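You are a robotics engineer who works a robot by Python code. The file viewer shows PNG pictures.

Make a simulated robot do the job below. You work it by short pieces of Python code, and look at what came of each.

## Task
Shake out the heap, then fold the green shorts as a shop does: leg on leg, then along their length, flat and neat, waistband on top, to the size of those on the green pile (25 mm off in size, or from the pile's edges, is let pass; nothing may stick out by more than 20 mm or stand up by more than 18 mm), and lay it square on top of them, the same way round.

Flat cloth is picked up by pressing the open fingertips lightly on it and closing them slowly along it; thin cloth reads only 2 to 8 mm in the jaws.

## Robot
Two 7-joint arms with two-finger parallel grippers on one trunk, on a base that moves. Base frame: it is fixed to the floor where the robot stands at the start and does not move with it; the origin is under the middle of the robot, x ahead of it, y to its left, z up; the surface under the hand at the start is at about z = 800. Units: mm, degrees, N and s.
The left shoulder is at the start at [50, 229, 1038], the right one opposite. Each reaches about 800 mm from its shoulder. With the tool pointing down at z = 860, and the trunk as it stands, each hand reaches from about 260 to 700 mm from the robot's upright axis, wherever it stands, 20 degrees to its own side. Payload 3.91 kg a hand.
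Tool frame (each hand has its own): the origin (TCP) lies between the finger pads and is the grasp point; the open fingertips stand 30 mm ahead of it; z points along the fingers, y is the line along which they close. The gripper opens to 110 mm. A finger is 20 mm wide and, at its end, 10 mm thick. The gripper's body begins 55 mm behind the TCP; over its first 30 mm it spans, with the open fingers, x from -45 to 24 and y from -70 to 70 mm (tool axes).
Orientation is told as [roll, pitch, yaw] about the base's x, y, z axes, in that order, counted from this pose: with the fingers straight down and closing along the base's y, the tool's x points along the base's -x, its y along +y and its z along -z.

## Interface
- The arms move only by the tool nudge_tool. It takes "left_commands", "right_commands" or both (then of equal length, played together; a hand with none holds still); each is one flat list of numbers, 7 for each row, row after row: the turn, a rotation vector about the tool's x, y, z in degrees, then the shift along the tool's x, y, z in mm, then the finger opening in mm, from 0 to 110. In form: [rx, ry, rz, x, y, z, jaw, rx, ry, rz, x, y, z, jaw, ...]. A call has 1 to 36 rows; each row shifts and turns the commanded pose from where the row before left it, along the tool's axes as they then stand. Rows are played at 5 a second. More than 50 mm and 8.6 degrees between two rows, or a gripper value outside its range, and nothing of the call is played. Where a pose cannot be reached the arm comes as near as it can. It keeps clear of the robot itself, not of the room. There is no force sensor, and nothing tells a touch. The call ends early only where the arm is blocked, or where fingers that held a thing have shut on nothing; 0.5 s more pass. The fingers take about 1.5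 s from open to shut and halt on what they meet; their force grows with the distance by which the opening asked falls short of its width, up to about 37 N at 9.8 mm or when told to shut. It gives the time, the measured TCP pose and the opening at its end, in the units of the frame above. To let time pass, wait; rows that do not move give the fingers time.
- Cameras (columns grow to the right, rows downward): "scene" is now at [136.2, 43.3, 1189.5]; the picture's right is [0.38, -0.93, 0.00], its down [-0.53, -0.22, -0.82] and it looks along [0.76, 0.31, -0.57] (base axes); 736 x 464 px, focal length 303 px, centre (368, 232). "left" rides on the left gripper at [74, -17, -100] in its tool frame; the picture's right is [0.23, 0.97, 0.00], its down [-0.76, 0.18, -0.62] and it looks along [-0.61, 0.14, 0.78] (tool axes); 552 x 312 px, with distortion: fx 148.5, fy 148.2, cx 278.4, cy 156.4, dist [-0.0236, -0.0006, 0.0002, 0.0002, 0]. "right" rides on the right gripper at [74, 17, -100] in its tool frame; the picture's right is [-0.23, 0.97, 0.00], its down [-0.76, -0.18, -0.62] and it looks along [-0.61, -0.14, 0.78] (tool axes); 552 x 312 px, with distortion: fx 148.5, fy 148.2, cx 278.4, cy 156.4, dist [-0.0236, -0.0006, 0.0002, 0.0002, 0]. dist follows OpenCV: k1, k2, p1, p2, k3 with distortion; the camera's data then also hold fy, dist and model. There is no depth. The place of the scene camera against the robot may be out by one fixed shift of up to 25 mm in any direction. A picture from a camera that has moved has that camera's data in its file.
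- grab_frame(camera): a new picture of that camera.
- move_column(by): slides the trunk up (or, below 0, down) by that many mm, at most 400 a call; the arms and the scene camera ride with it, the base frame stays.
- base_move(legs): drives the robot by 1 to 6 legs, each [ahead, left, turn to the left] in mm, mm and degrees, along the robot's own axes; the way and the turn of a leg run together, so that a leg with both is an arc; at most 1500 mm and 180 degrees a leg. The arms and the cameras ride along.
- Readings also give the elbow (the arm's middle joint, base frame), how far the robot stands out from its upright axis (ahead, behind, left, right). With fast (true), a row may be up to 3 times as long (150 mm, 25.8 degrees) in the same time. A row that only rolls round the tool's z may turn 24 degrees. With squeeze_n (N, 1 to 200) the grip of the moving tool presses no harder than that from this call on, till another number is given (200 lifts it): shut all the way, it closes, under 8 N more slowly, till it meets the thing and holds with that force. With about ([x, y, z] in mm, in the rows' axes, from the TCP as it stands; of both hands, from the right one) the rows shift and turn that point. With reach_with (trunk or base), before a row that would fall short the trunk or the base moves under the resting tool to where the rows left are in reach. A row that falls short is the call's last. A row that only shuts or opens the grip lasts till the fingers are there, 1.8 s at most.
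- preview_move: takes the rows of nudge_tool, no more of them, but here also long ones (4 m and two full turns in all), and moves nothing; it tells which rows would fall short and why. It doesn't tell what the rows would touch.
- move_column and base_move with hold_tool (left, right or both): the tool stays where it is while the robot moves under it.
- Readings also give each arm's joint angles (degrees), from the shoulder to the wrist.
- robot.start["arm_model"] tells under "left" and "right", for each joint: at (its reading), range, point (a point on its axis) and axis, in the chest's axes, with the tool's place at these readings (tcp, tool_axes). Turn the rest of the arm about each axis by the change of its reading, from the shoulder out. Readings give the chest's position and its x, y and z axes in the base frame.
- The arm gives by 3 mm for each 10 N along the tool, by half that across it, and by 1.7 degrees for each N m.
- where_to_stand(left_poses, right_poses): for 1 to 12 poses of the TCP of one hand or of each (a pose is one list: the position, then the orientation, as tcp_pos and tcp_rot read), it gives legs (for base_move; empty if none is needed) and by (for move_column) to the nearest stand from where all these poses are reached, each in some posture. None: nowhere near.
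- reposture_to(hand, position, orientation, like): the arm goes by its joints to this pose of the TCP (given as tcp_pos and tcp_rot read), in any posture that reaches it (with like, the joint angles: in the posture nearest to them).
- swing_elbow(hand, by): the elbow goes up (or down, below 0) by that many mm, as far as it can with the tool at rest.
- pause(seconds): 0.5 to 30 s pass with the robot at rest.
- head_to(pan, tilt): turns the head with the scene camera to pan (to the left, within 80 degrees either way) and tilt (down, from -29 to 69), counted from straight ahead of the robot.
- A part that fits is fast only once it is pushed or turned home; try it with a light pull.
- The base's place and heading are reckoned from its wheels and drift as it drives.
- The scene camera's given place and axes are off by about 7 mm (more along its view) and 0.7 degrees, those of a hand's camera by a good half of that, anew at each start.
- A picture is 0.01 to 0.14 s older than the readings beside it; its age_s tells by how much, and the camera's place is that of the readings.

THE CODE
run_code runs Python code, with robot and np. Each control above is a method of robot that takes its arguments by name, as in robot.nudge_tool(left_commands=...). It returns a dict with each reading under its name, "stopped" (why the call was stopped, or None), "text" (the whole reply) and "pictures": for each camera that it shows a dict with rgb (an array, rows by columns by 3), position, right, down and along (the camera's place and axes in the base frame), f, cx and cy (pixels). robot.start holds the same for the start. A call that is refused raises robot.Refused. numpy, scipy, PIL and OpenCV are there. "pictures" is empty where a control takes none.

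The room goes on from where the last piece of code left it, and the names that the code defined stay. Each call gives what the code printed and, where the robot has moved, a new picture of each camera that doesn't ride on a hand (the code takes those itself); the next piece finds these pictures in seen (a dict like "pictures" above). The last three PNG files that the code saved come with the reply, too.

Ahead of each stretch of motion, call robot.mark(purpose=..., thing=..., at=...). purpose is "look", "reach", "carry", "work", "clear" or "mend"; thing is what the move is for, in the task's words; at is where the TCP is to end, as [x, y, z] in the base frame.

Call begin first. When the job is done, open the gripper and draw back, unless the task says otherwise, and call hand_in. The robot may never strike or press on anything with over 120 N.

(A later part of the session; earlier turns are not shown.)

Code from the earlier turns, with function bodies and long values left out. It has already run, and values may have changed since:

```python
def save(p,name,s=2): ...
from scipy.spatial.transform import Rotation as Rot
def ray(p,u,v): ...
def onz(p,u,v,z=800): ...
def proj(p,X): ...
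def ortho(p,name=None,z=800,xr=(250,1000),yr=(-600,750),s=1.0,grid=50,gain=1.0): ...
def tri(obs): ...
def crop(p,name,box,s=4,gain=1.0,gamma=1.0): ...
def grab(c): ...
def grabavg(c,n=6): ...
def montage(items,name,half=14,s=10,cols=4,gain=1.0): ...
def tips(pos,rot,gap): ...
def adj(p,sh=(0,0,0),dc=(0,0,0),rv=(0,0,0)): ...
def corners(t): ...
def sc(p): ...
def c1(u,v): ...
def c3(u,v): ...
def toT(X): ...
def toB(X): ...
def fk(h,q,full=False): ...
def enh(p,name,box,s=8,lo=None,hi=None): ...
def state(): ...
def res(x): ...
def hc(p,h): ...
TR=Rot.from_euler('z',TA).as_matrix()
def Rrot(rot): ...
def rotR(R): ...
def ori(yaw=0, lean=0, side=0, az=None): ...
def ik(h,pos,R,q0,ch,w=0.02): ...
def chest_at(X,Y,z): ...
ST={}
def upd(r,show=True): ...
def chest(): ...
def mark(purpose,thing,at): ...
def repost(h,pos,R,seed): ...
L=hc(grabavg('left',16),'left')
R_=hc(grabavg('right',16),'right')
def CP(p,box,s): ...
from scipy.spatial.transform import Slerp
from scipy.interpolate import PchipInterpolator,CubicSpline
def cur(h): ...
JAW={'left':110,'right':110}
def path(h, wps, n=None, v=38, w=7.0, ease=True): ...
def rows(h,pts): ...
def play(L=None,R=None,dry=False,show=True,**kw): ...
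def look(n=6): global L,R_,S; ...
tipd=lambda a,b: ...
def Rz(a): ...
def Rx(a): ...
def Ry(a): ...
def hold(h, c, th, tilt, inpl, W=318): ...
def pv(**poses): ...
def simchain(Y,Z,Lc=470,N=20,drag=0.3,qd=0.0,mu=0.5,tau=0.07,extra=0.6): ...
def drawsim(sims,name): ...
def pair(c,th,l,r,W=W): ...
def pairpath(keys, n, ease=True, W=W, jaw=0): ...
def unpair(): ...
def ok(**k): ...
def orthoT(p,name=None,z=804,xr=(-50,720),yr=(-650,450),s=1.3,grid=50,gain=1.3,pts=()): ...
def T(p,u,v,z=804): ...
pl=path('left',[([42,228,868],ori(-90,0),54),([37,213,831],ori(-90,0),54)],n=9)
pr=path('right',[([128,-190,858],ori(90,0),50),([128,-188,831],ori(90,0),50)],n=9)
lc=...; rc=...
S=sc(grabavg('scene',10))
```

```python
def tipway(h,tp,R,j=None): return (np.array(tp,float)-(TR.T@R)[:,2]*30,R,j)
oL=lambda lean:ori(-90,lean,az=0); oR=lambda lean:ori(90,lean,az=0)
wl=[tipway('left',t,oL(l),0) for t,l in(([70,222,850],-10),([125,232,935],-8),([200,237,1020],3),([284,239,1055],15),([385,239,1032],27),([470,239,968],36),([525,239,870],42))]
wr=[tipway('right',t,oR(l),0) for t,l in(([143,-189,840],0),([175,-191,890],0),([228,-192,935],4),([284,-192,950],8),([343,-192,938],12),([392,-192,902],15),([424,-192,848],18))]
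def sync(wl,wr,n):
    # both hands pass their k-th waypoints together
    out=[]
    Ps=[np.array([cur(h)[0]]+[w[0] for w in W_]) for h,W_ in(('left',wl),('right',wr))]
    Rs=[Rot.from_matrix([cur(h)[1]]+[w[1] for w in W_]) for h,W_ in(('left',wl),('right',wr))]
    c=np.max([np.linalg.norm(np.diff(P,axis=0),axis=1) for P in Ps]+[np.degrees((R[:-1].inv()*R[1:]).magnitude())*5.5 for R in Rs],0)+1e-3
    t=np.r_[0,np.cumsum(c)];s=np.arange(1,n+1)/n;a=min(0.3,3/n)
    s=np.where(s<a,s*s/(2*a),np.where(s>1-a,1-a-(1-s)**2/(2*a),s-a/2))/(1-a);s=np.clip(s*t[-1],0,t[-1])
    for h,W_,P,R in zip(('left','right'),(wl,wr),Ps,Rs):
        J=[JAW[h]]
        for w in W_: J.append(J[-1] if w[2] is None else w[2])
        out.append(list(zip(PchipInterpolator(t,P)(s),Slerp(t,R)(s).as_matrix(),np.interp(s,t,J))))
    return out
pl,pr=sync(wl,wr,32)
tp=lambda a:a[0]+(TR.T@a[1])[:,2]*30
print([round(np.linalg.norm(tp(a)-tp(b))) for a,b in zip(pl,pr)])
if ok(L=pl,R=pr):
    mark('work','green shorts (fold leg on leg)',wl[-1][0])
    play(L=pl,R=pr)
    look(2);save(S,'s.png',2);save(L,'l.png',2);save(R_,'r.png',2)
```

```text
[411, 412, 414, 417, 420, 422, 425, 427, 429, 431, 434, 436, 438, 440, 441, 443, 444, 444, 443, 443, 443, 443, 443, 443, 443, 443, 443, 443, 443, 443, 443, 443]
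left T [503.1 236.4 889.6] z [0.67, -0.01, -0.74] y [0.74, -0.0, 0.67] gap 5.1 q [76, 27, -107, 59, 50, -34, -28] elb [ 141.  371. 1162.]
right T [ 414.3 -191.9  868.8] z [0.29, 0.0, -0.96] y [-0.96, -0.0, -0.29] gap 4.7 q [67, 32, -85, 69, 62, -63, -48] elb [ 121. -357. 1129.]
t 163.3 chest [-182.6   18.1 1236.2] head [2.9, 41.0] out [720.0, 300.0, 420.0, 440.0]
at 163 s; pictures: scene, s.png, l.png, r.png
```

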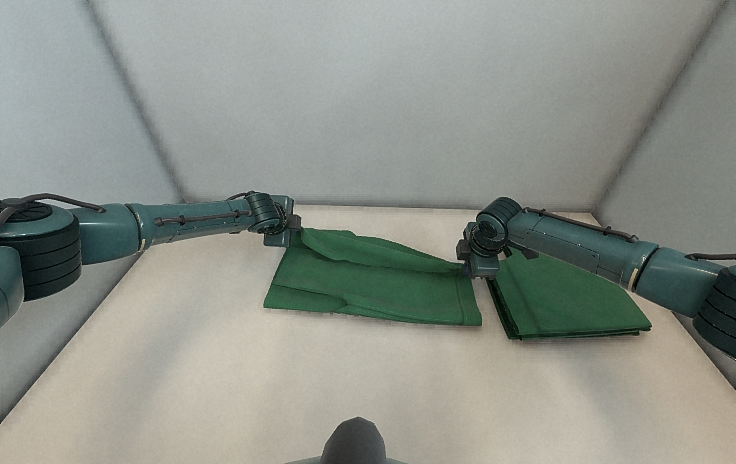

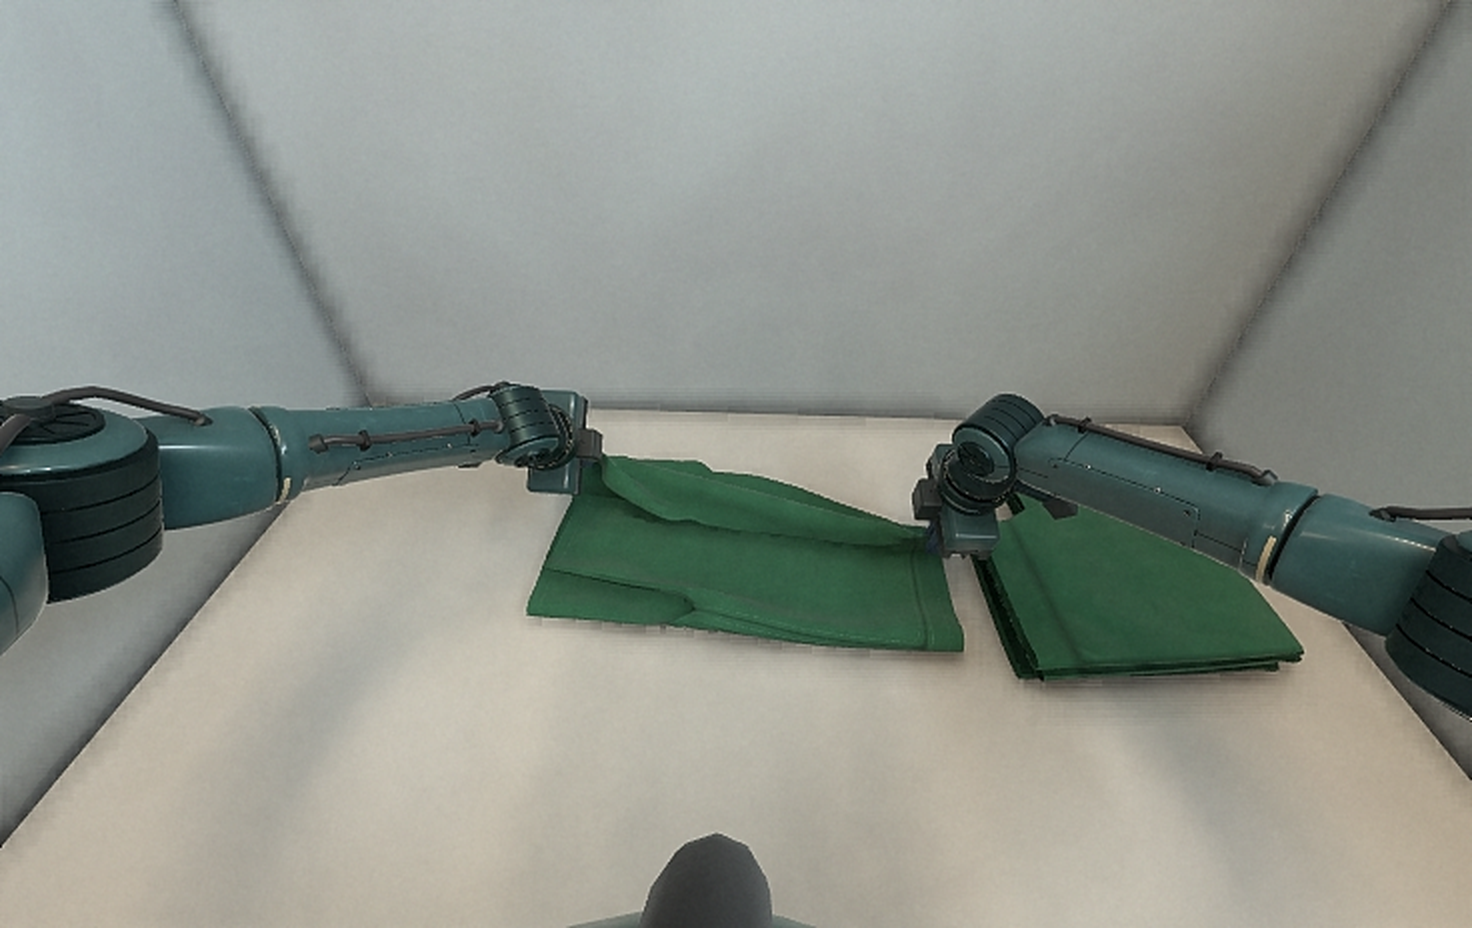

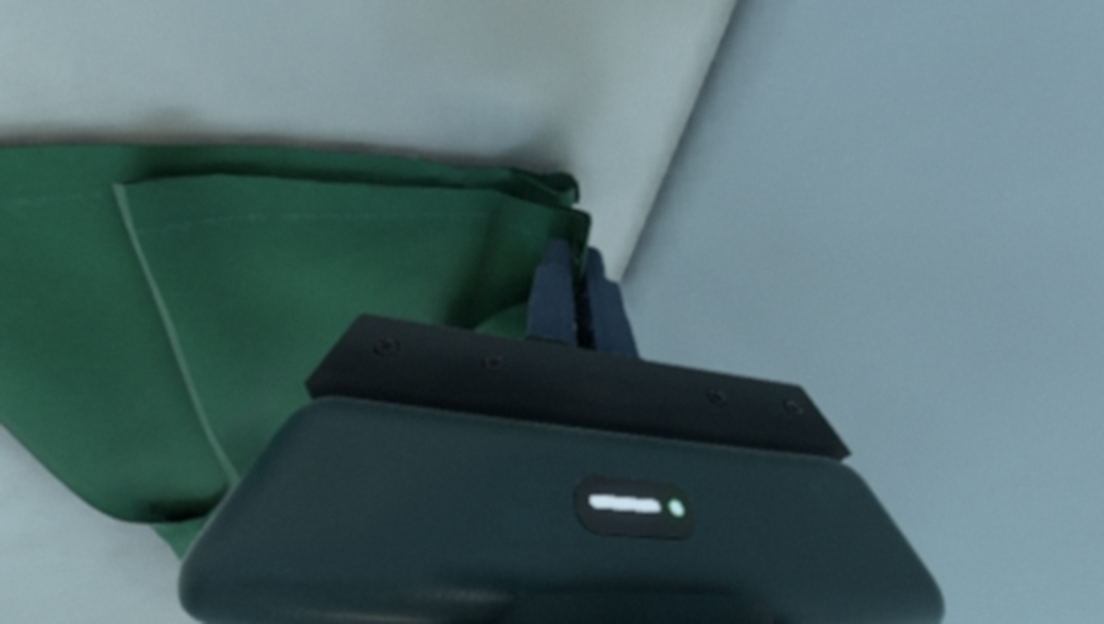

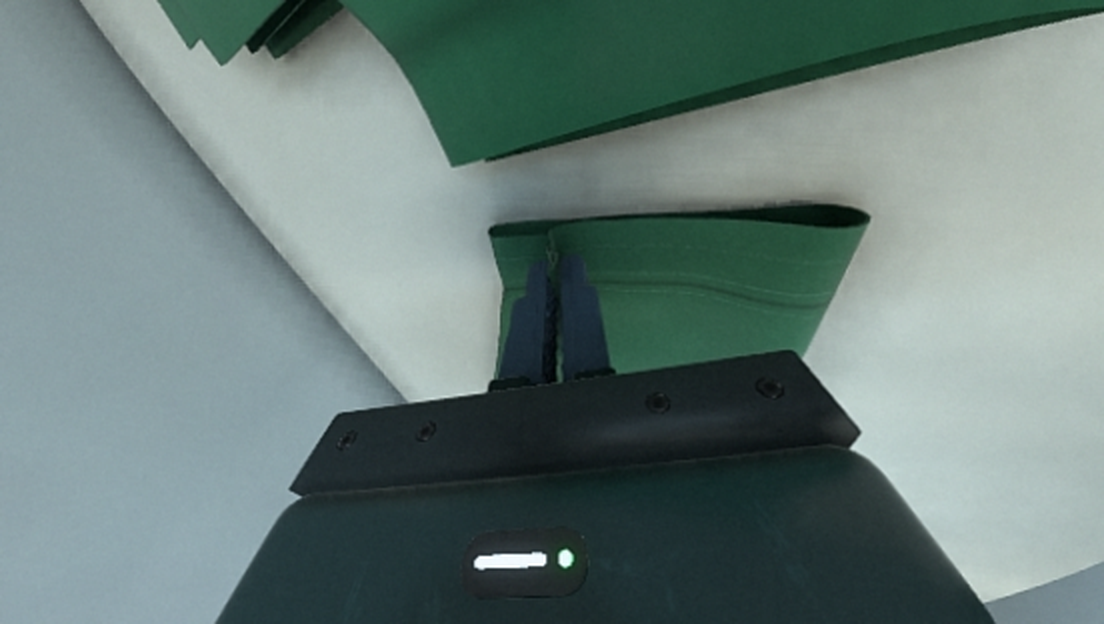

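```python
look(8)
print('top inner',T(S,545/2,568/2,808),T(L,117/2,184/2,808),'bottom inner',T(S,527/2,613/2,804))
X,e=tri([(S,545/2,568/2),(L,117/2,184/2)]);print(toT(X),e)
enh(S,'c1.png',(250,215,490,345),s=6)
orthoT(S,'o1.png',xr=(200,650),yr=(-300,350),s=2,z=808)
enh(L,'c2.png',(0,55,330,285),s=4)
```

```text
top inner [388.4 258.6 808. ] [391.1 258.8 808. ] bottom inner [328.3 262.6 804. ]
[390.3 258.8 806.3] [0.7 0.7]
at 163 s; pictures: c1.png, o1.png, c2.png
```

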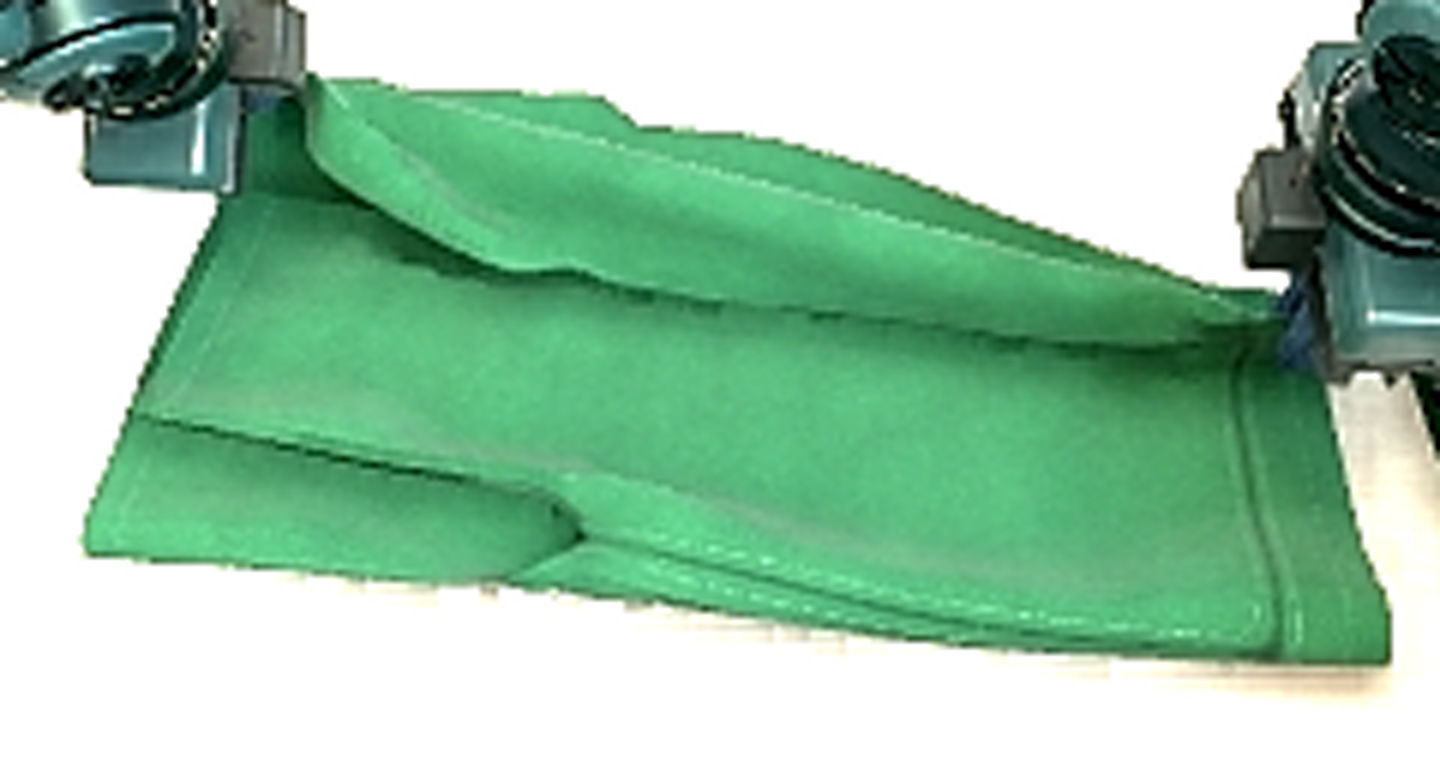

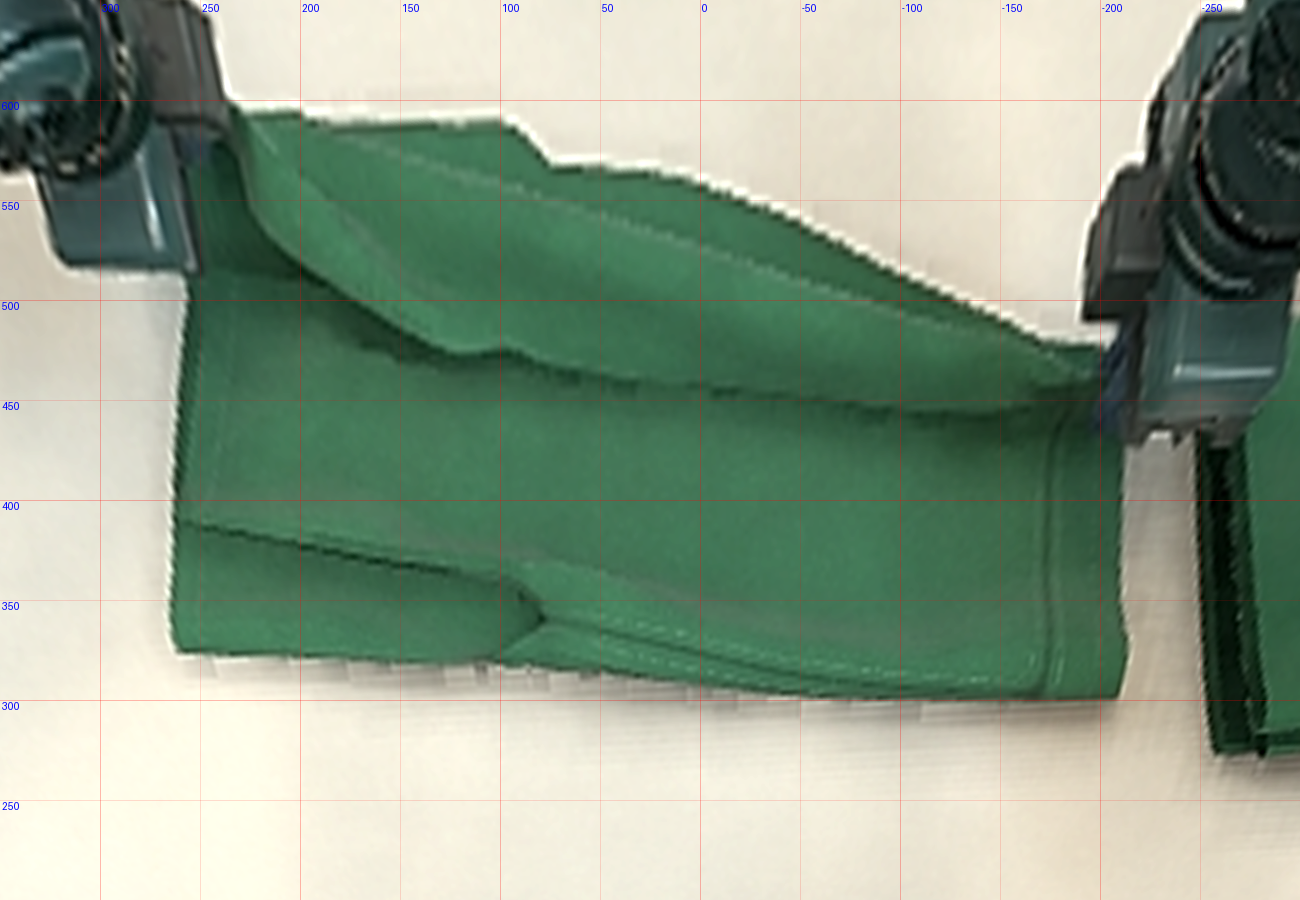

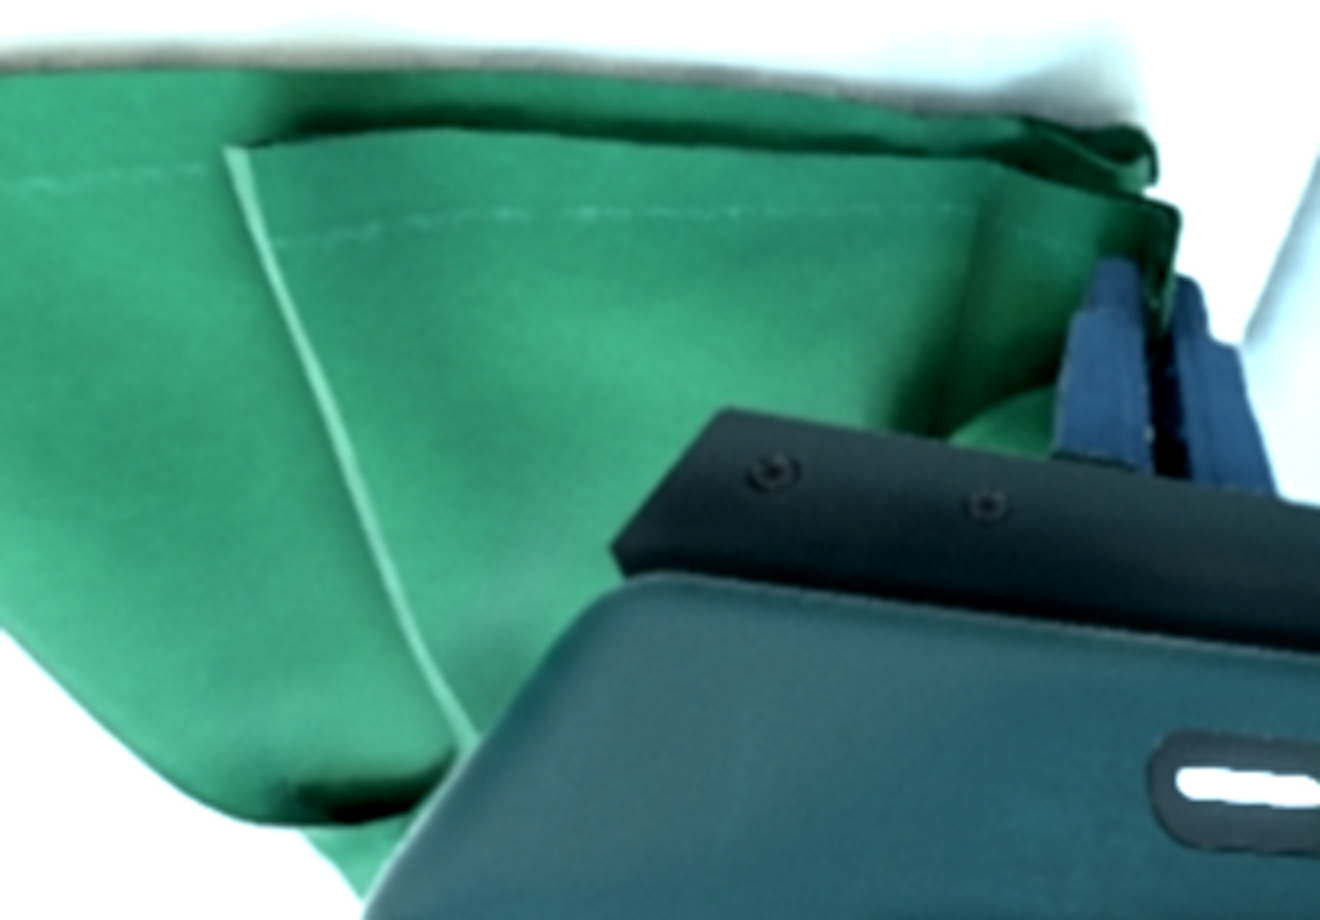

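```python
wl=[tipway('left',t,oL(l),0) for t,l in(([450,239,955],33),([360,239,1020],22),([285,239,1030],12))]
wr=[tipway('right',t,oR(l),0) for t,l in(([375,-192,895],13),([322,-192,935],8),([270,-192,945],3))]
pl,pr=sync(wl,wr,14)
if ok(L=pl,R=pr):
    mark('mend','green shorts (fold leg on leg)',wl[-1][0])
    play(L=pl,R=pr)
    look(2);save(S,'s.png',2);save(L,'l.png',2);save(R_,'r.png',2)
```

```text
left T [ 279.3  238.7 1058.8] z [0.21, 0.0, -0.98] y [0.98, 0.0, 0.21] gap 5.1 q [103, 52, -104, 112, 85, -78, -30] elb [  66.  482. 1275.]
right T [ 267.  -191.9  972.6] z [0.06, -0.0, -1.0] y [-1.0, -0.0, -0.06] gap 4.7 q [73, 50, -82, 107, 75, -86, -33] elb [  77. -434. 1175.]
t 166.7 chest [-182.5   18.  1234.4] head [2.9, 41.0] out [510.0, 300.0, 530.0, 520.0]
at 167 s; pictures: scene, s.png, l.png, r.png
```

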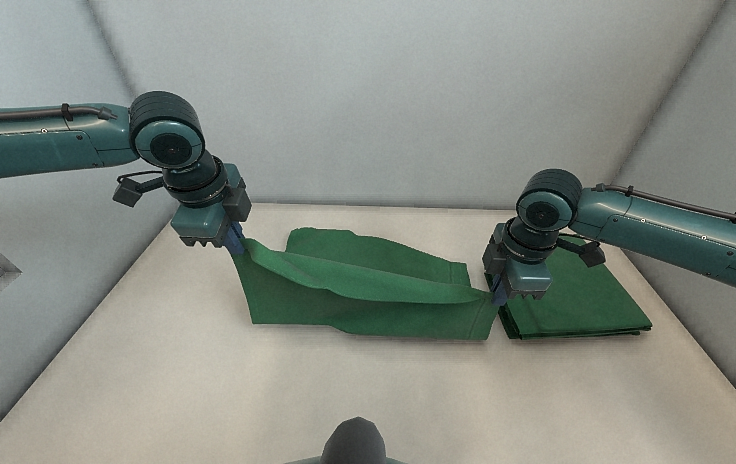

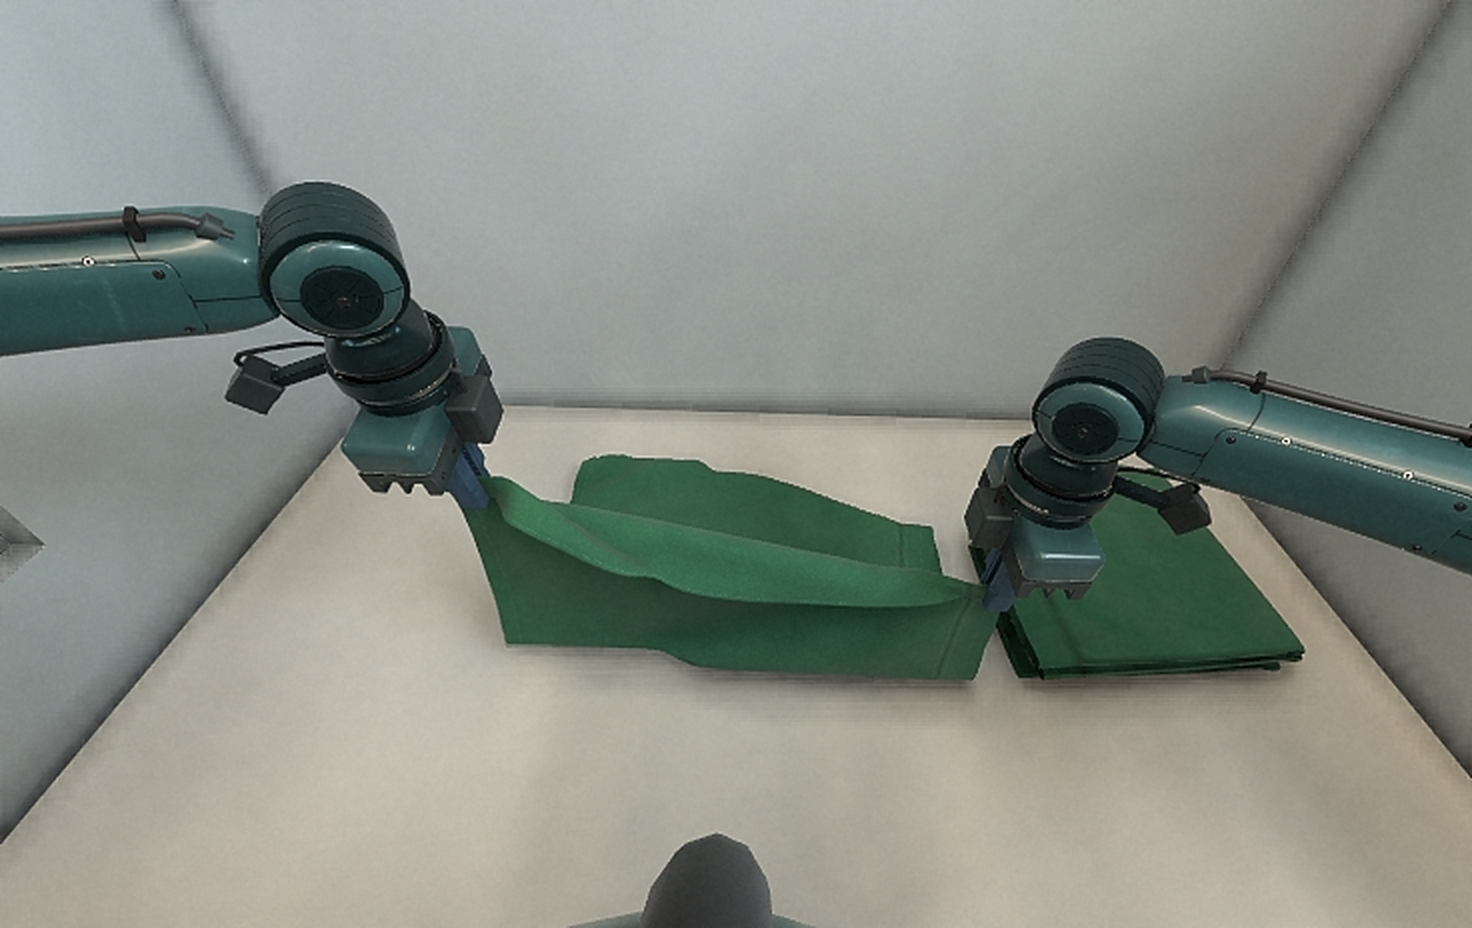

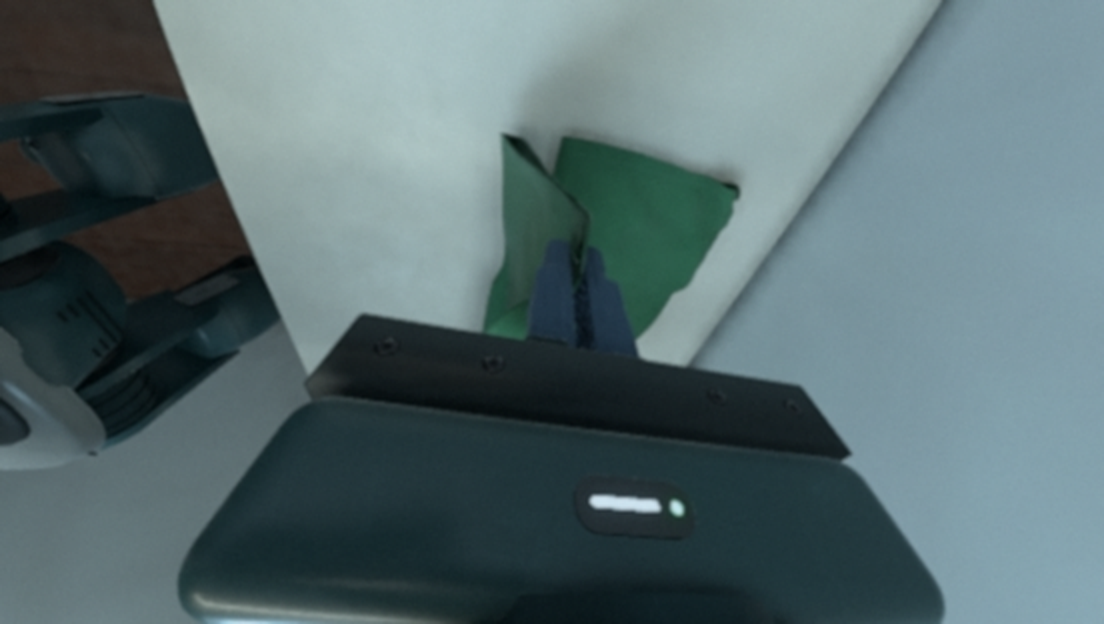

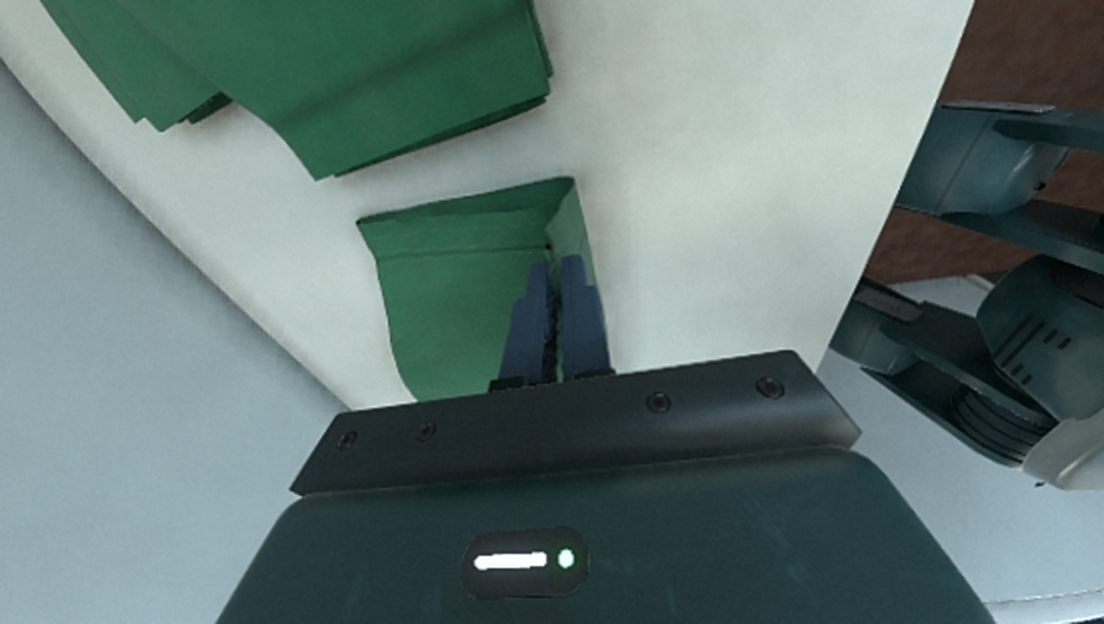

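```python
look(8)
X,e=tri([(S,506/2,643/2),(L,502/2,133/2)]);print('hanging inner corner',toT(X),e)
print('far inner corner',T(L,563/2,137/2,805),'far outer',T(L,737/2,185/2,810),T(S,580/2,462/2,810))
print('far waist',T(S,932/2,527/2,807),T(R_,357/2,221/2,807),'fold at waist',T(R_,574/2,178/2,815),T(S,975/2,678/2,810))
X,e=tri([(S,932/2,527/2),(R_,357/2,221/2)]);print(toT(X),e)
print('crotch side',T(S,695/2,665/2,810))
enh(S,'c1.png',(220,215,520,355),s=5)
```

```text
hanging inner corner [268.4 259.  836.2] [1.4 1.4]
far inner corner [333.1 263.8 805. ] far outer [575.1 258.2 810. ] [573.2 260.6 810. ]
far waist [ 475.3 -210.6  807. ] [ 473.8 -205.6  807. ] fold at waist [ 260.  -201.7  815. ] [ 268.4 -212.6  810. ]
[ 467.4 -207.4  814.9] [0.4 0.4]
crotch side [269.5  69.4 810. ]
at 168 s; pictures: c1.png
```

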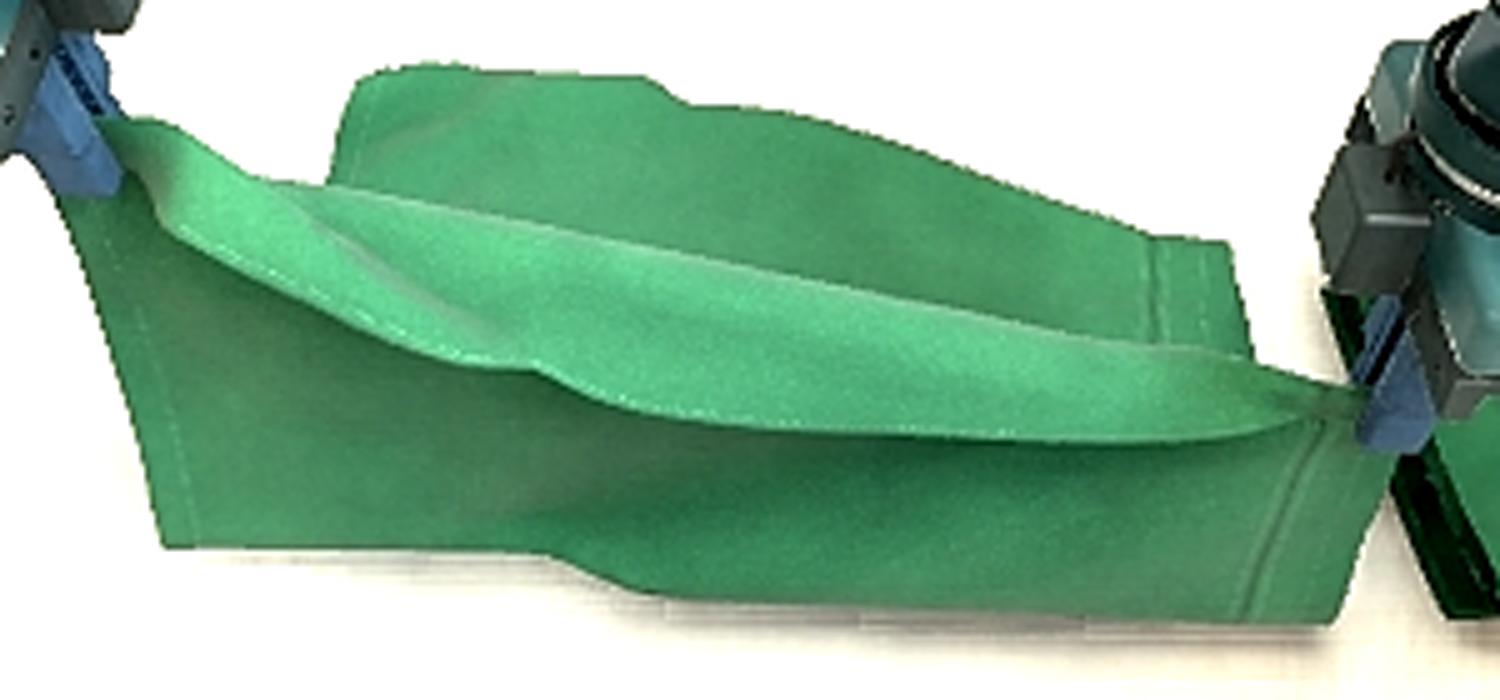

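```python
wl=[tipway('left',t,oL(l),0) for t,l in(([325,239,1002],15),([385,240,940],22),([450,241,880],29),([500,241,840],34),([522,241,824],36))]
wr=[tipway('right',t,oR(l),0) for t,l in(([288,-191,926],4),([330,-191,890],7),([372,-191,857],10),([408,-191,832],12),([424,-191,821],13))]
pl,pr=sync(wl,wr,16)
if ok(L=pl,R=pr):
    mark('work','green shorts (fold leg on leg)',wl[-1][0])
    play(L=pl,R=pr)
    look(4);enh(S,'c1.png',(250,205,500,355),s=6);save(L,'l.png',2);save(R_,'r.png',2)
```

```text
left T [503.  239.9 846.9] z [0.58, -0.0, -0.81] y [0.81, -0.0, 0.58] gap 5.1 q [72, 21, -107, 46, 65, -33, -43] elb [ 147.  342. 1141.]
right T [ 415.9 -190.8  848.9] z [0.22, -0.0, -0.98] y [-0.98, 0.0, -0.22] gap 5.1 q [66, 28, -85, 61, 66, -64, -52] elb [ 127. -339. 1122.]
t 172.1 chest [-182.7   18.  1235.5] head [2.9, 41.0] out [720.0, 300.0, 390.0, 420.0]
at 172 s; pictures: scene, c1.png, l.png, r.png
```

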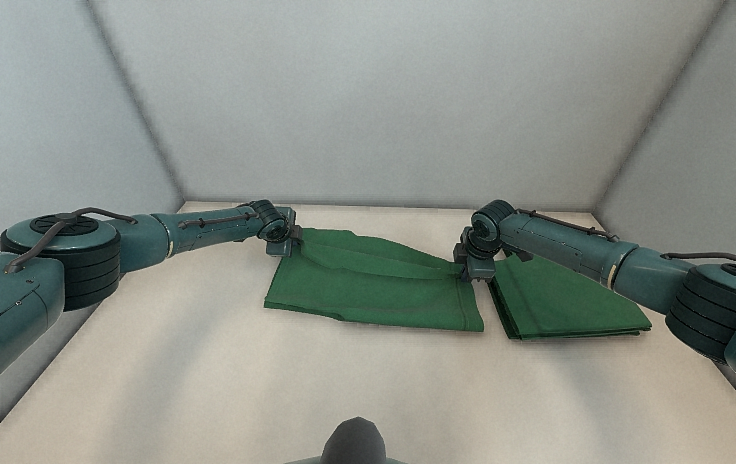

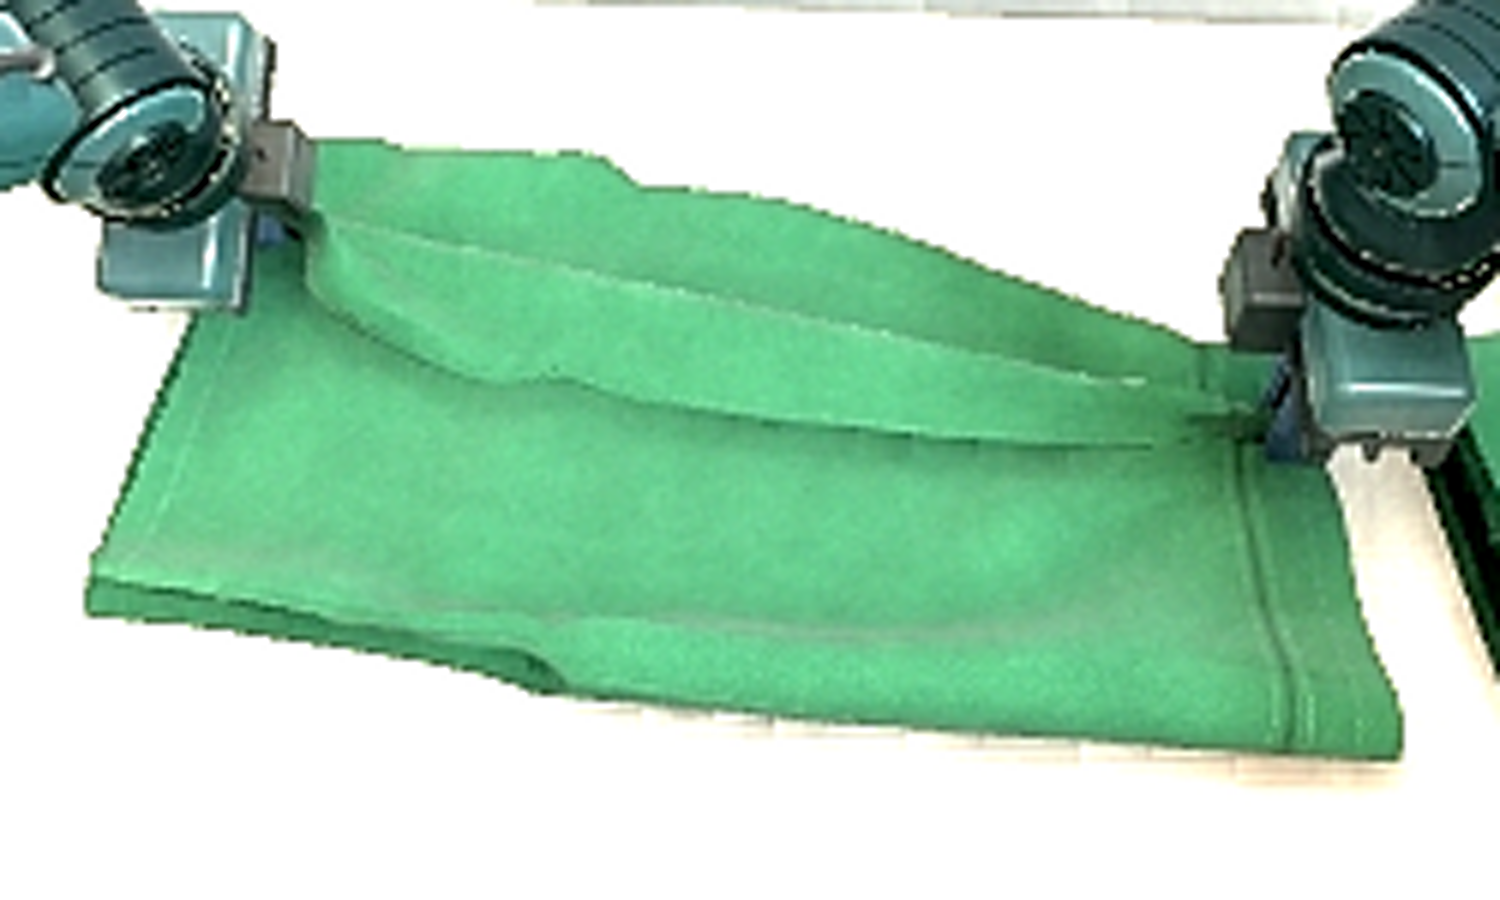

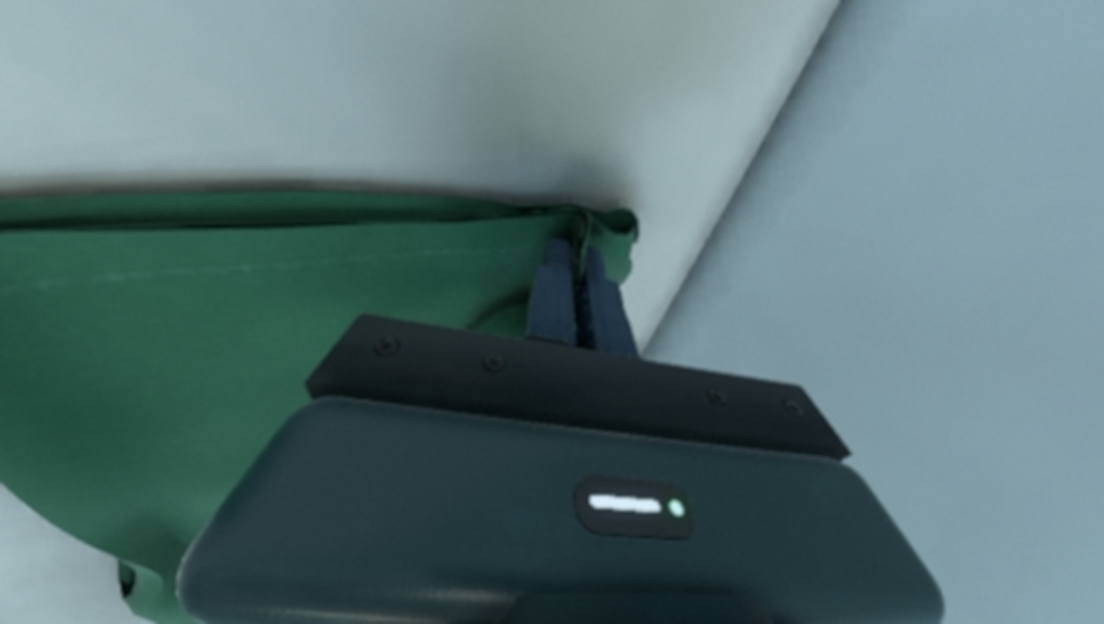

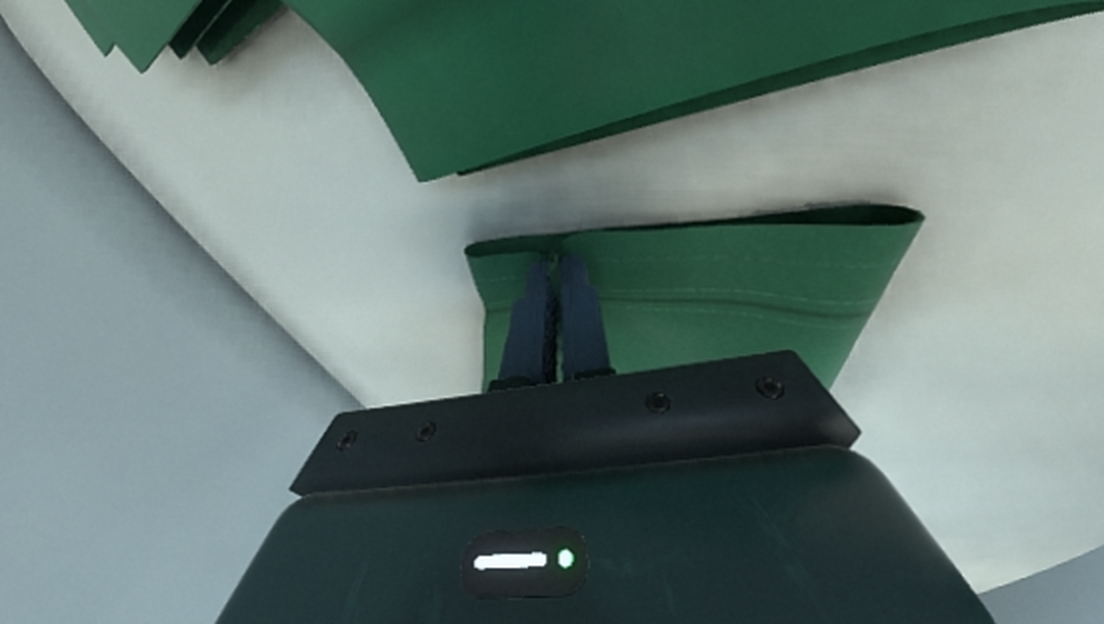

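```python
wl=[tipway('left',t,oL(l),j) for t,l,j in(([531,241,831],38,26),([544,240,839],40,50),([572,236,841],45,50),([598,232,848],50,50))]
wr=[tipway('right',t,oR(l),j) for t,l,j in(([433,-191,823],14,26),([446,-190,826],15,50),([474,-184,826],20,50),([500,-176,832],26,50))]
pl,pr=sync(wl,wr,12)
if ok(L=pl,R=pr):
    mark('work','green shorts (turn the hip flap out)',wl[-1][0])
    play(L=pl,R=pr)
    look(4);enh(S,'c1.png',(250,205,500,355),s=6);save(L,'l.png',2);save(R_,'r.png',2)
```

```text
left T [571.3 234.  867.3] z [0.77, 0.01, -0.64] y [0.64, -0.0, 0.77] gap 50.3 q [63, 0, -32, 7, 21, -19, -79] elb [ 150.  239. 1111.]
right T [ 486.7 -177.   859.9] z [0.44, -0.0, -0.9] y [-0.9, -0.0, -0.44] gap 50.3 q [67, 20, -84, 48, 59, -52, -54] elb [ 143. -298. 1119.]
t 176.8 chest [-182.7   18.  1235.3] head [2.9, 41.0] out [800.0, 300.0, 310.0, 380.0]
at 177 s; pictures: scene, c1.png, l.png, r.png
```

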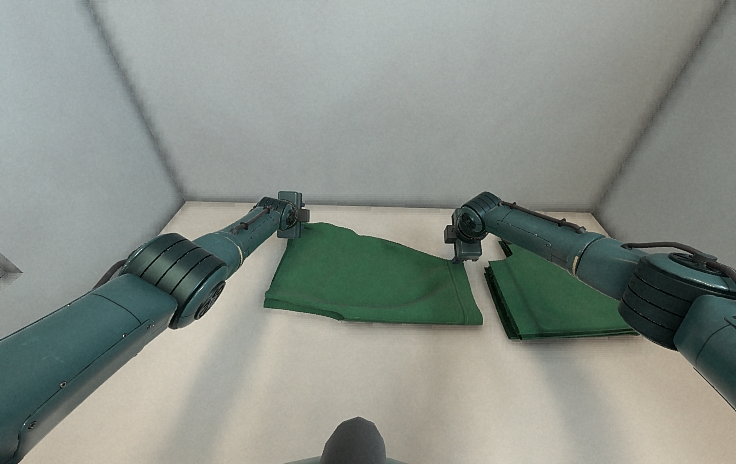

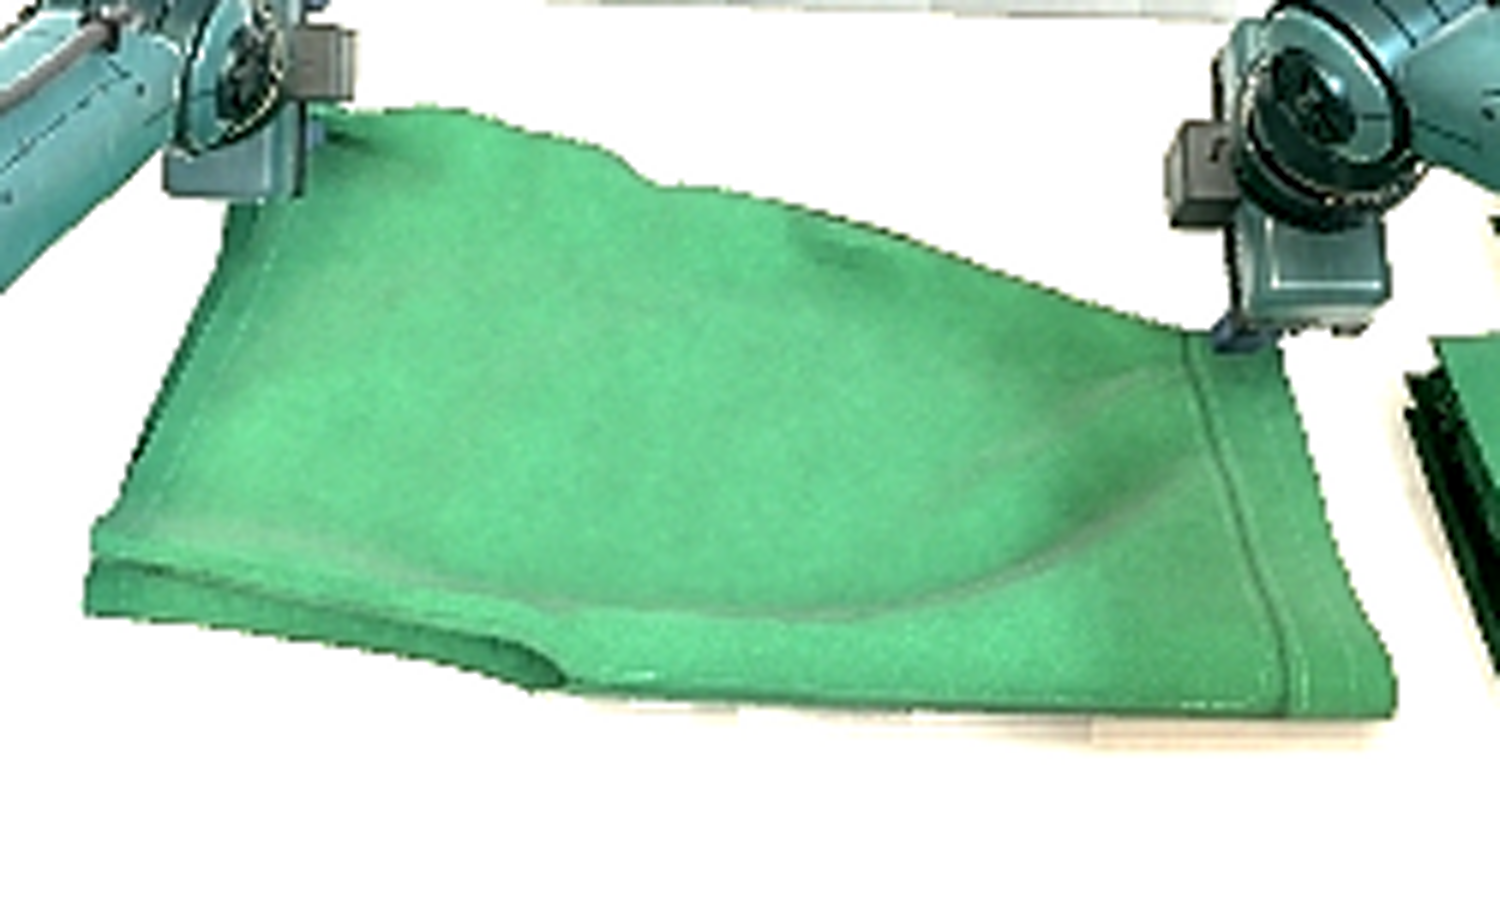

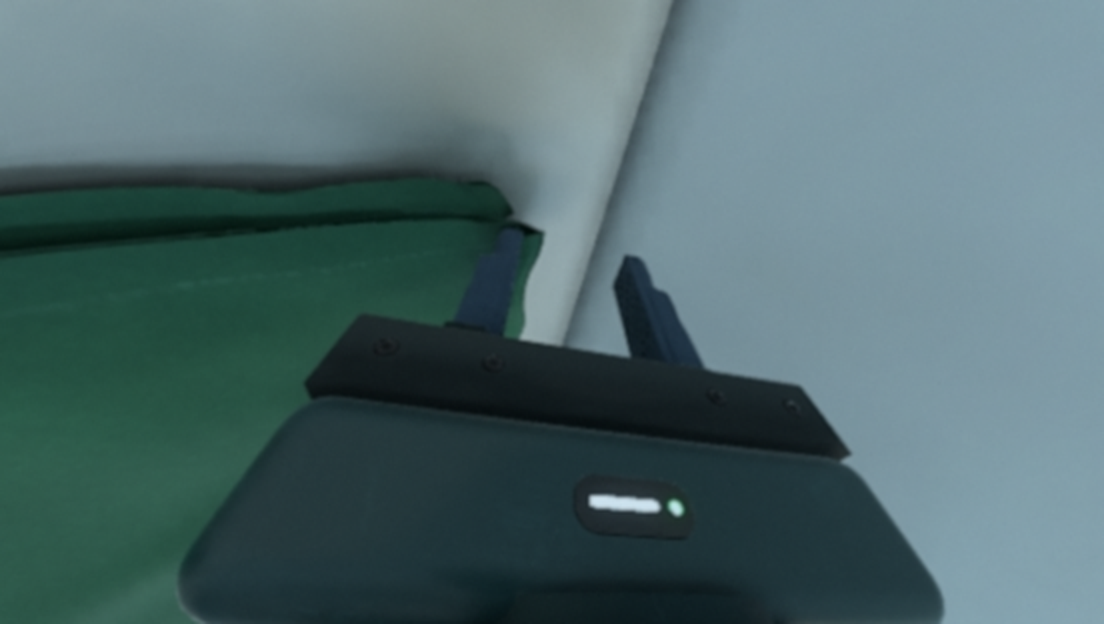

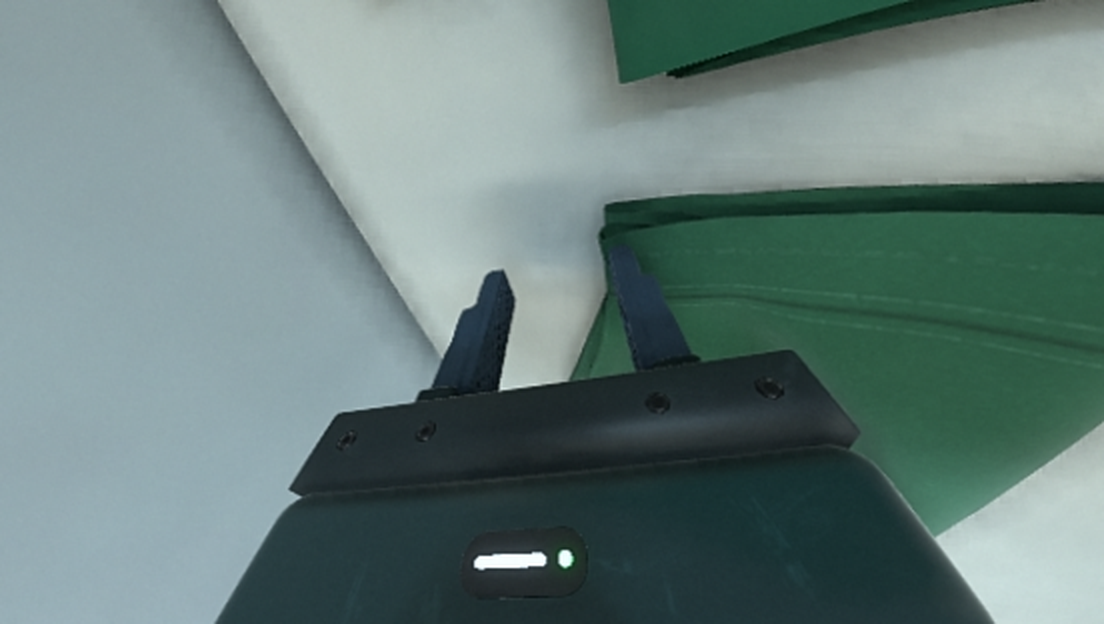

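```python
def preturn(p,R,a):
    c=toT([*ST['robot x, y, heading'][:2],0]);return Rz(-a)@(np.array(p,float)-c)+c,Rz(-a)@R
print(toT([*ST['robot x, y, heading'][:2],0]),ST['robot x, y, heading'])
A=-27
tl_,Rl_=preturn([428,-178,925],ori(-180,22,az=0),A);tr2,Rr_=preturn([270,-195,925],ori(0,22,az=0),A)
print(tl_,tr2)
pL,RL=cur('left');pR,RR=cur('right')
wl=[(pL+[-25,0,40],RL,56),([490,190,945],ori(-120,33,az=10),56),(tl_,Rl_,56)]
wr=[(pR+[-10,0,40],RR,56),([390,-110,945],ori(58,22,az=12),56),(tr2,Rr_,56)]
pl,pr=sync(wl,wr,18)
if ok(L=pl,R=pr):
    mark('reach','waistband of the green shorts',[428,-178,925])
    play(L=pl,R=pr)
    r=upd(robot.base_move(legs=[[0,0,A]]))
    r=upd(robot.head_to(pan=22,tilt=42),False)
    look(6);save(S,'s.png',2);save(L,'l.png',2);save(R_,'r.png',2)
```

```text
[-181.8   17.9    0. ] [201.8, 10.5, 5.0]
[450.5 120.2 925. ] [317.4  33.3 925. ]
left hand would fall short: row 2 (row 2: joint 4 at its end (1 is at the shoulder); short by 19.0 mm and 0.0 degrees; another posture of the arm reaches the last pose; with reach_with the robot looks for a place from which the rows are in reach)
at 177 s; pictures: scene
```

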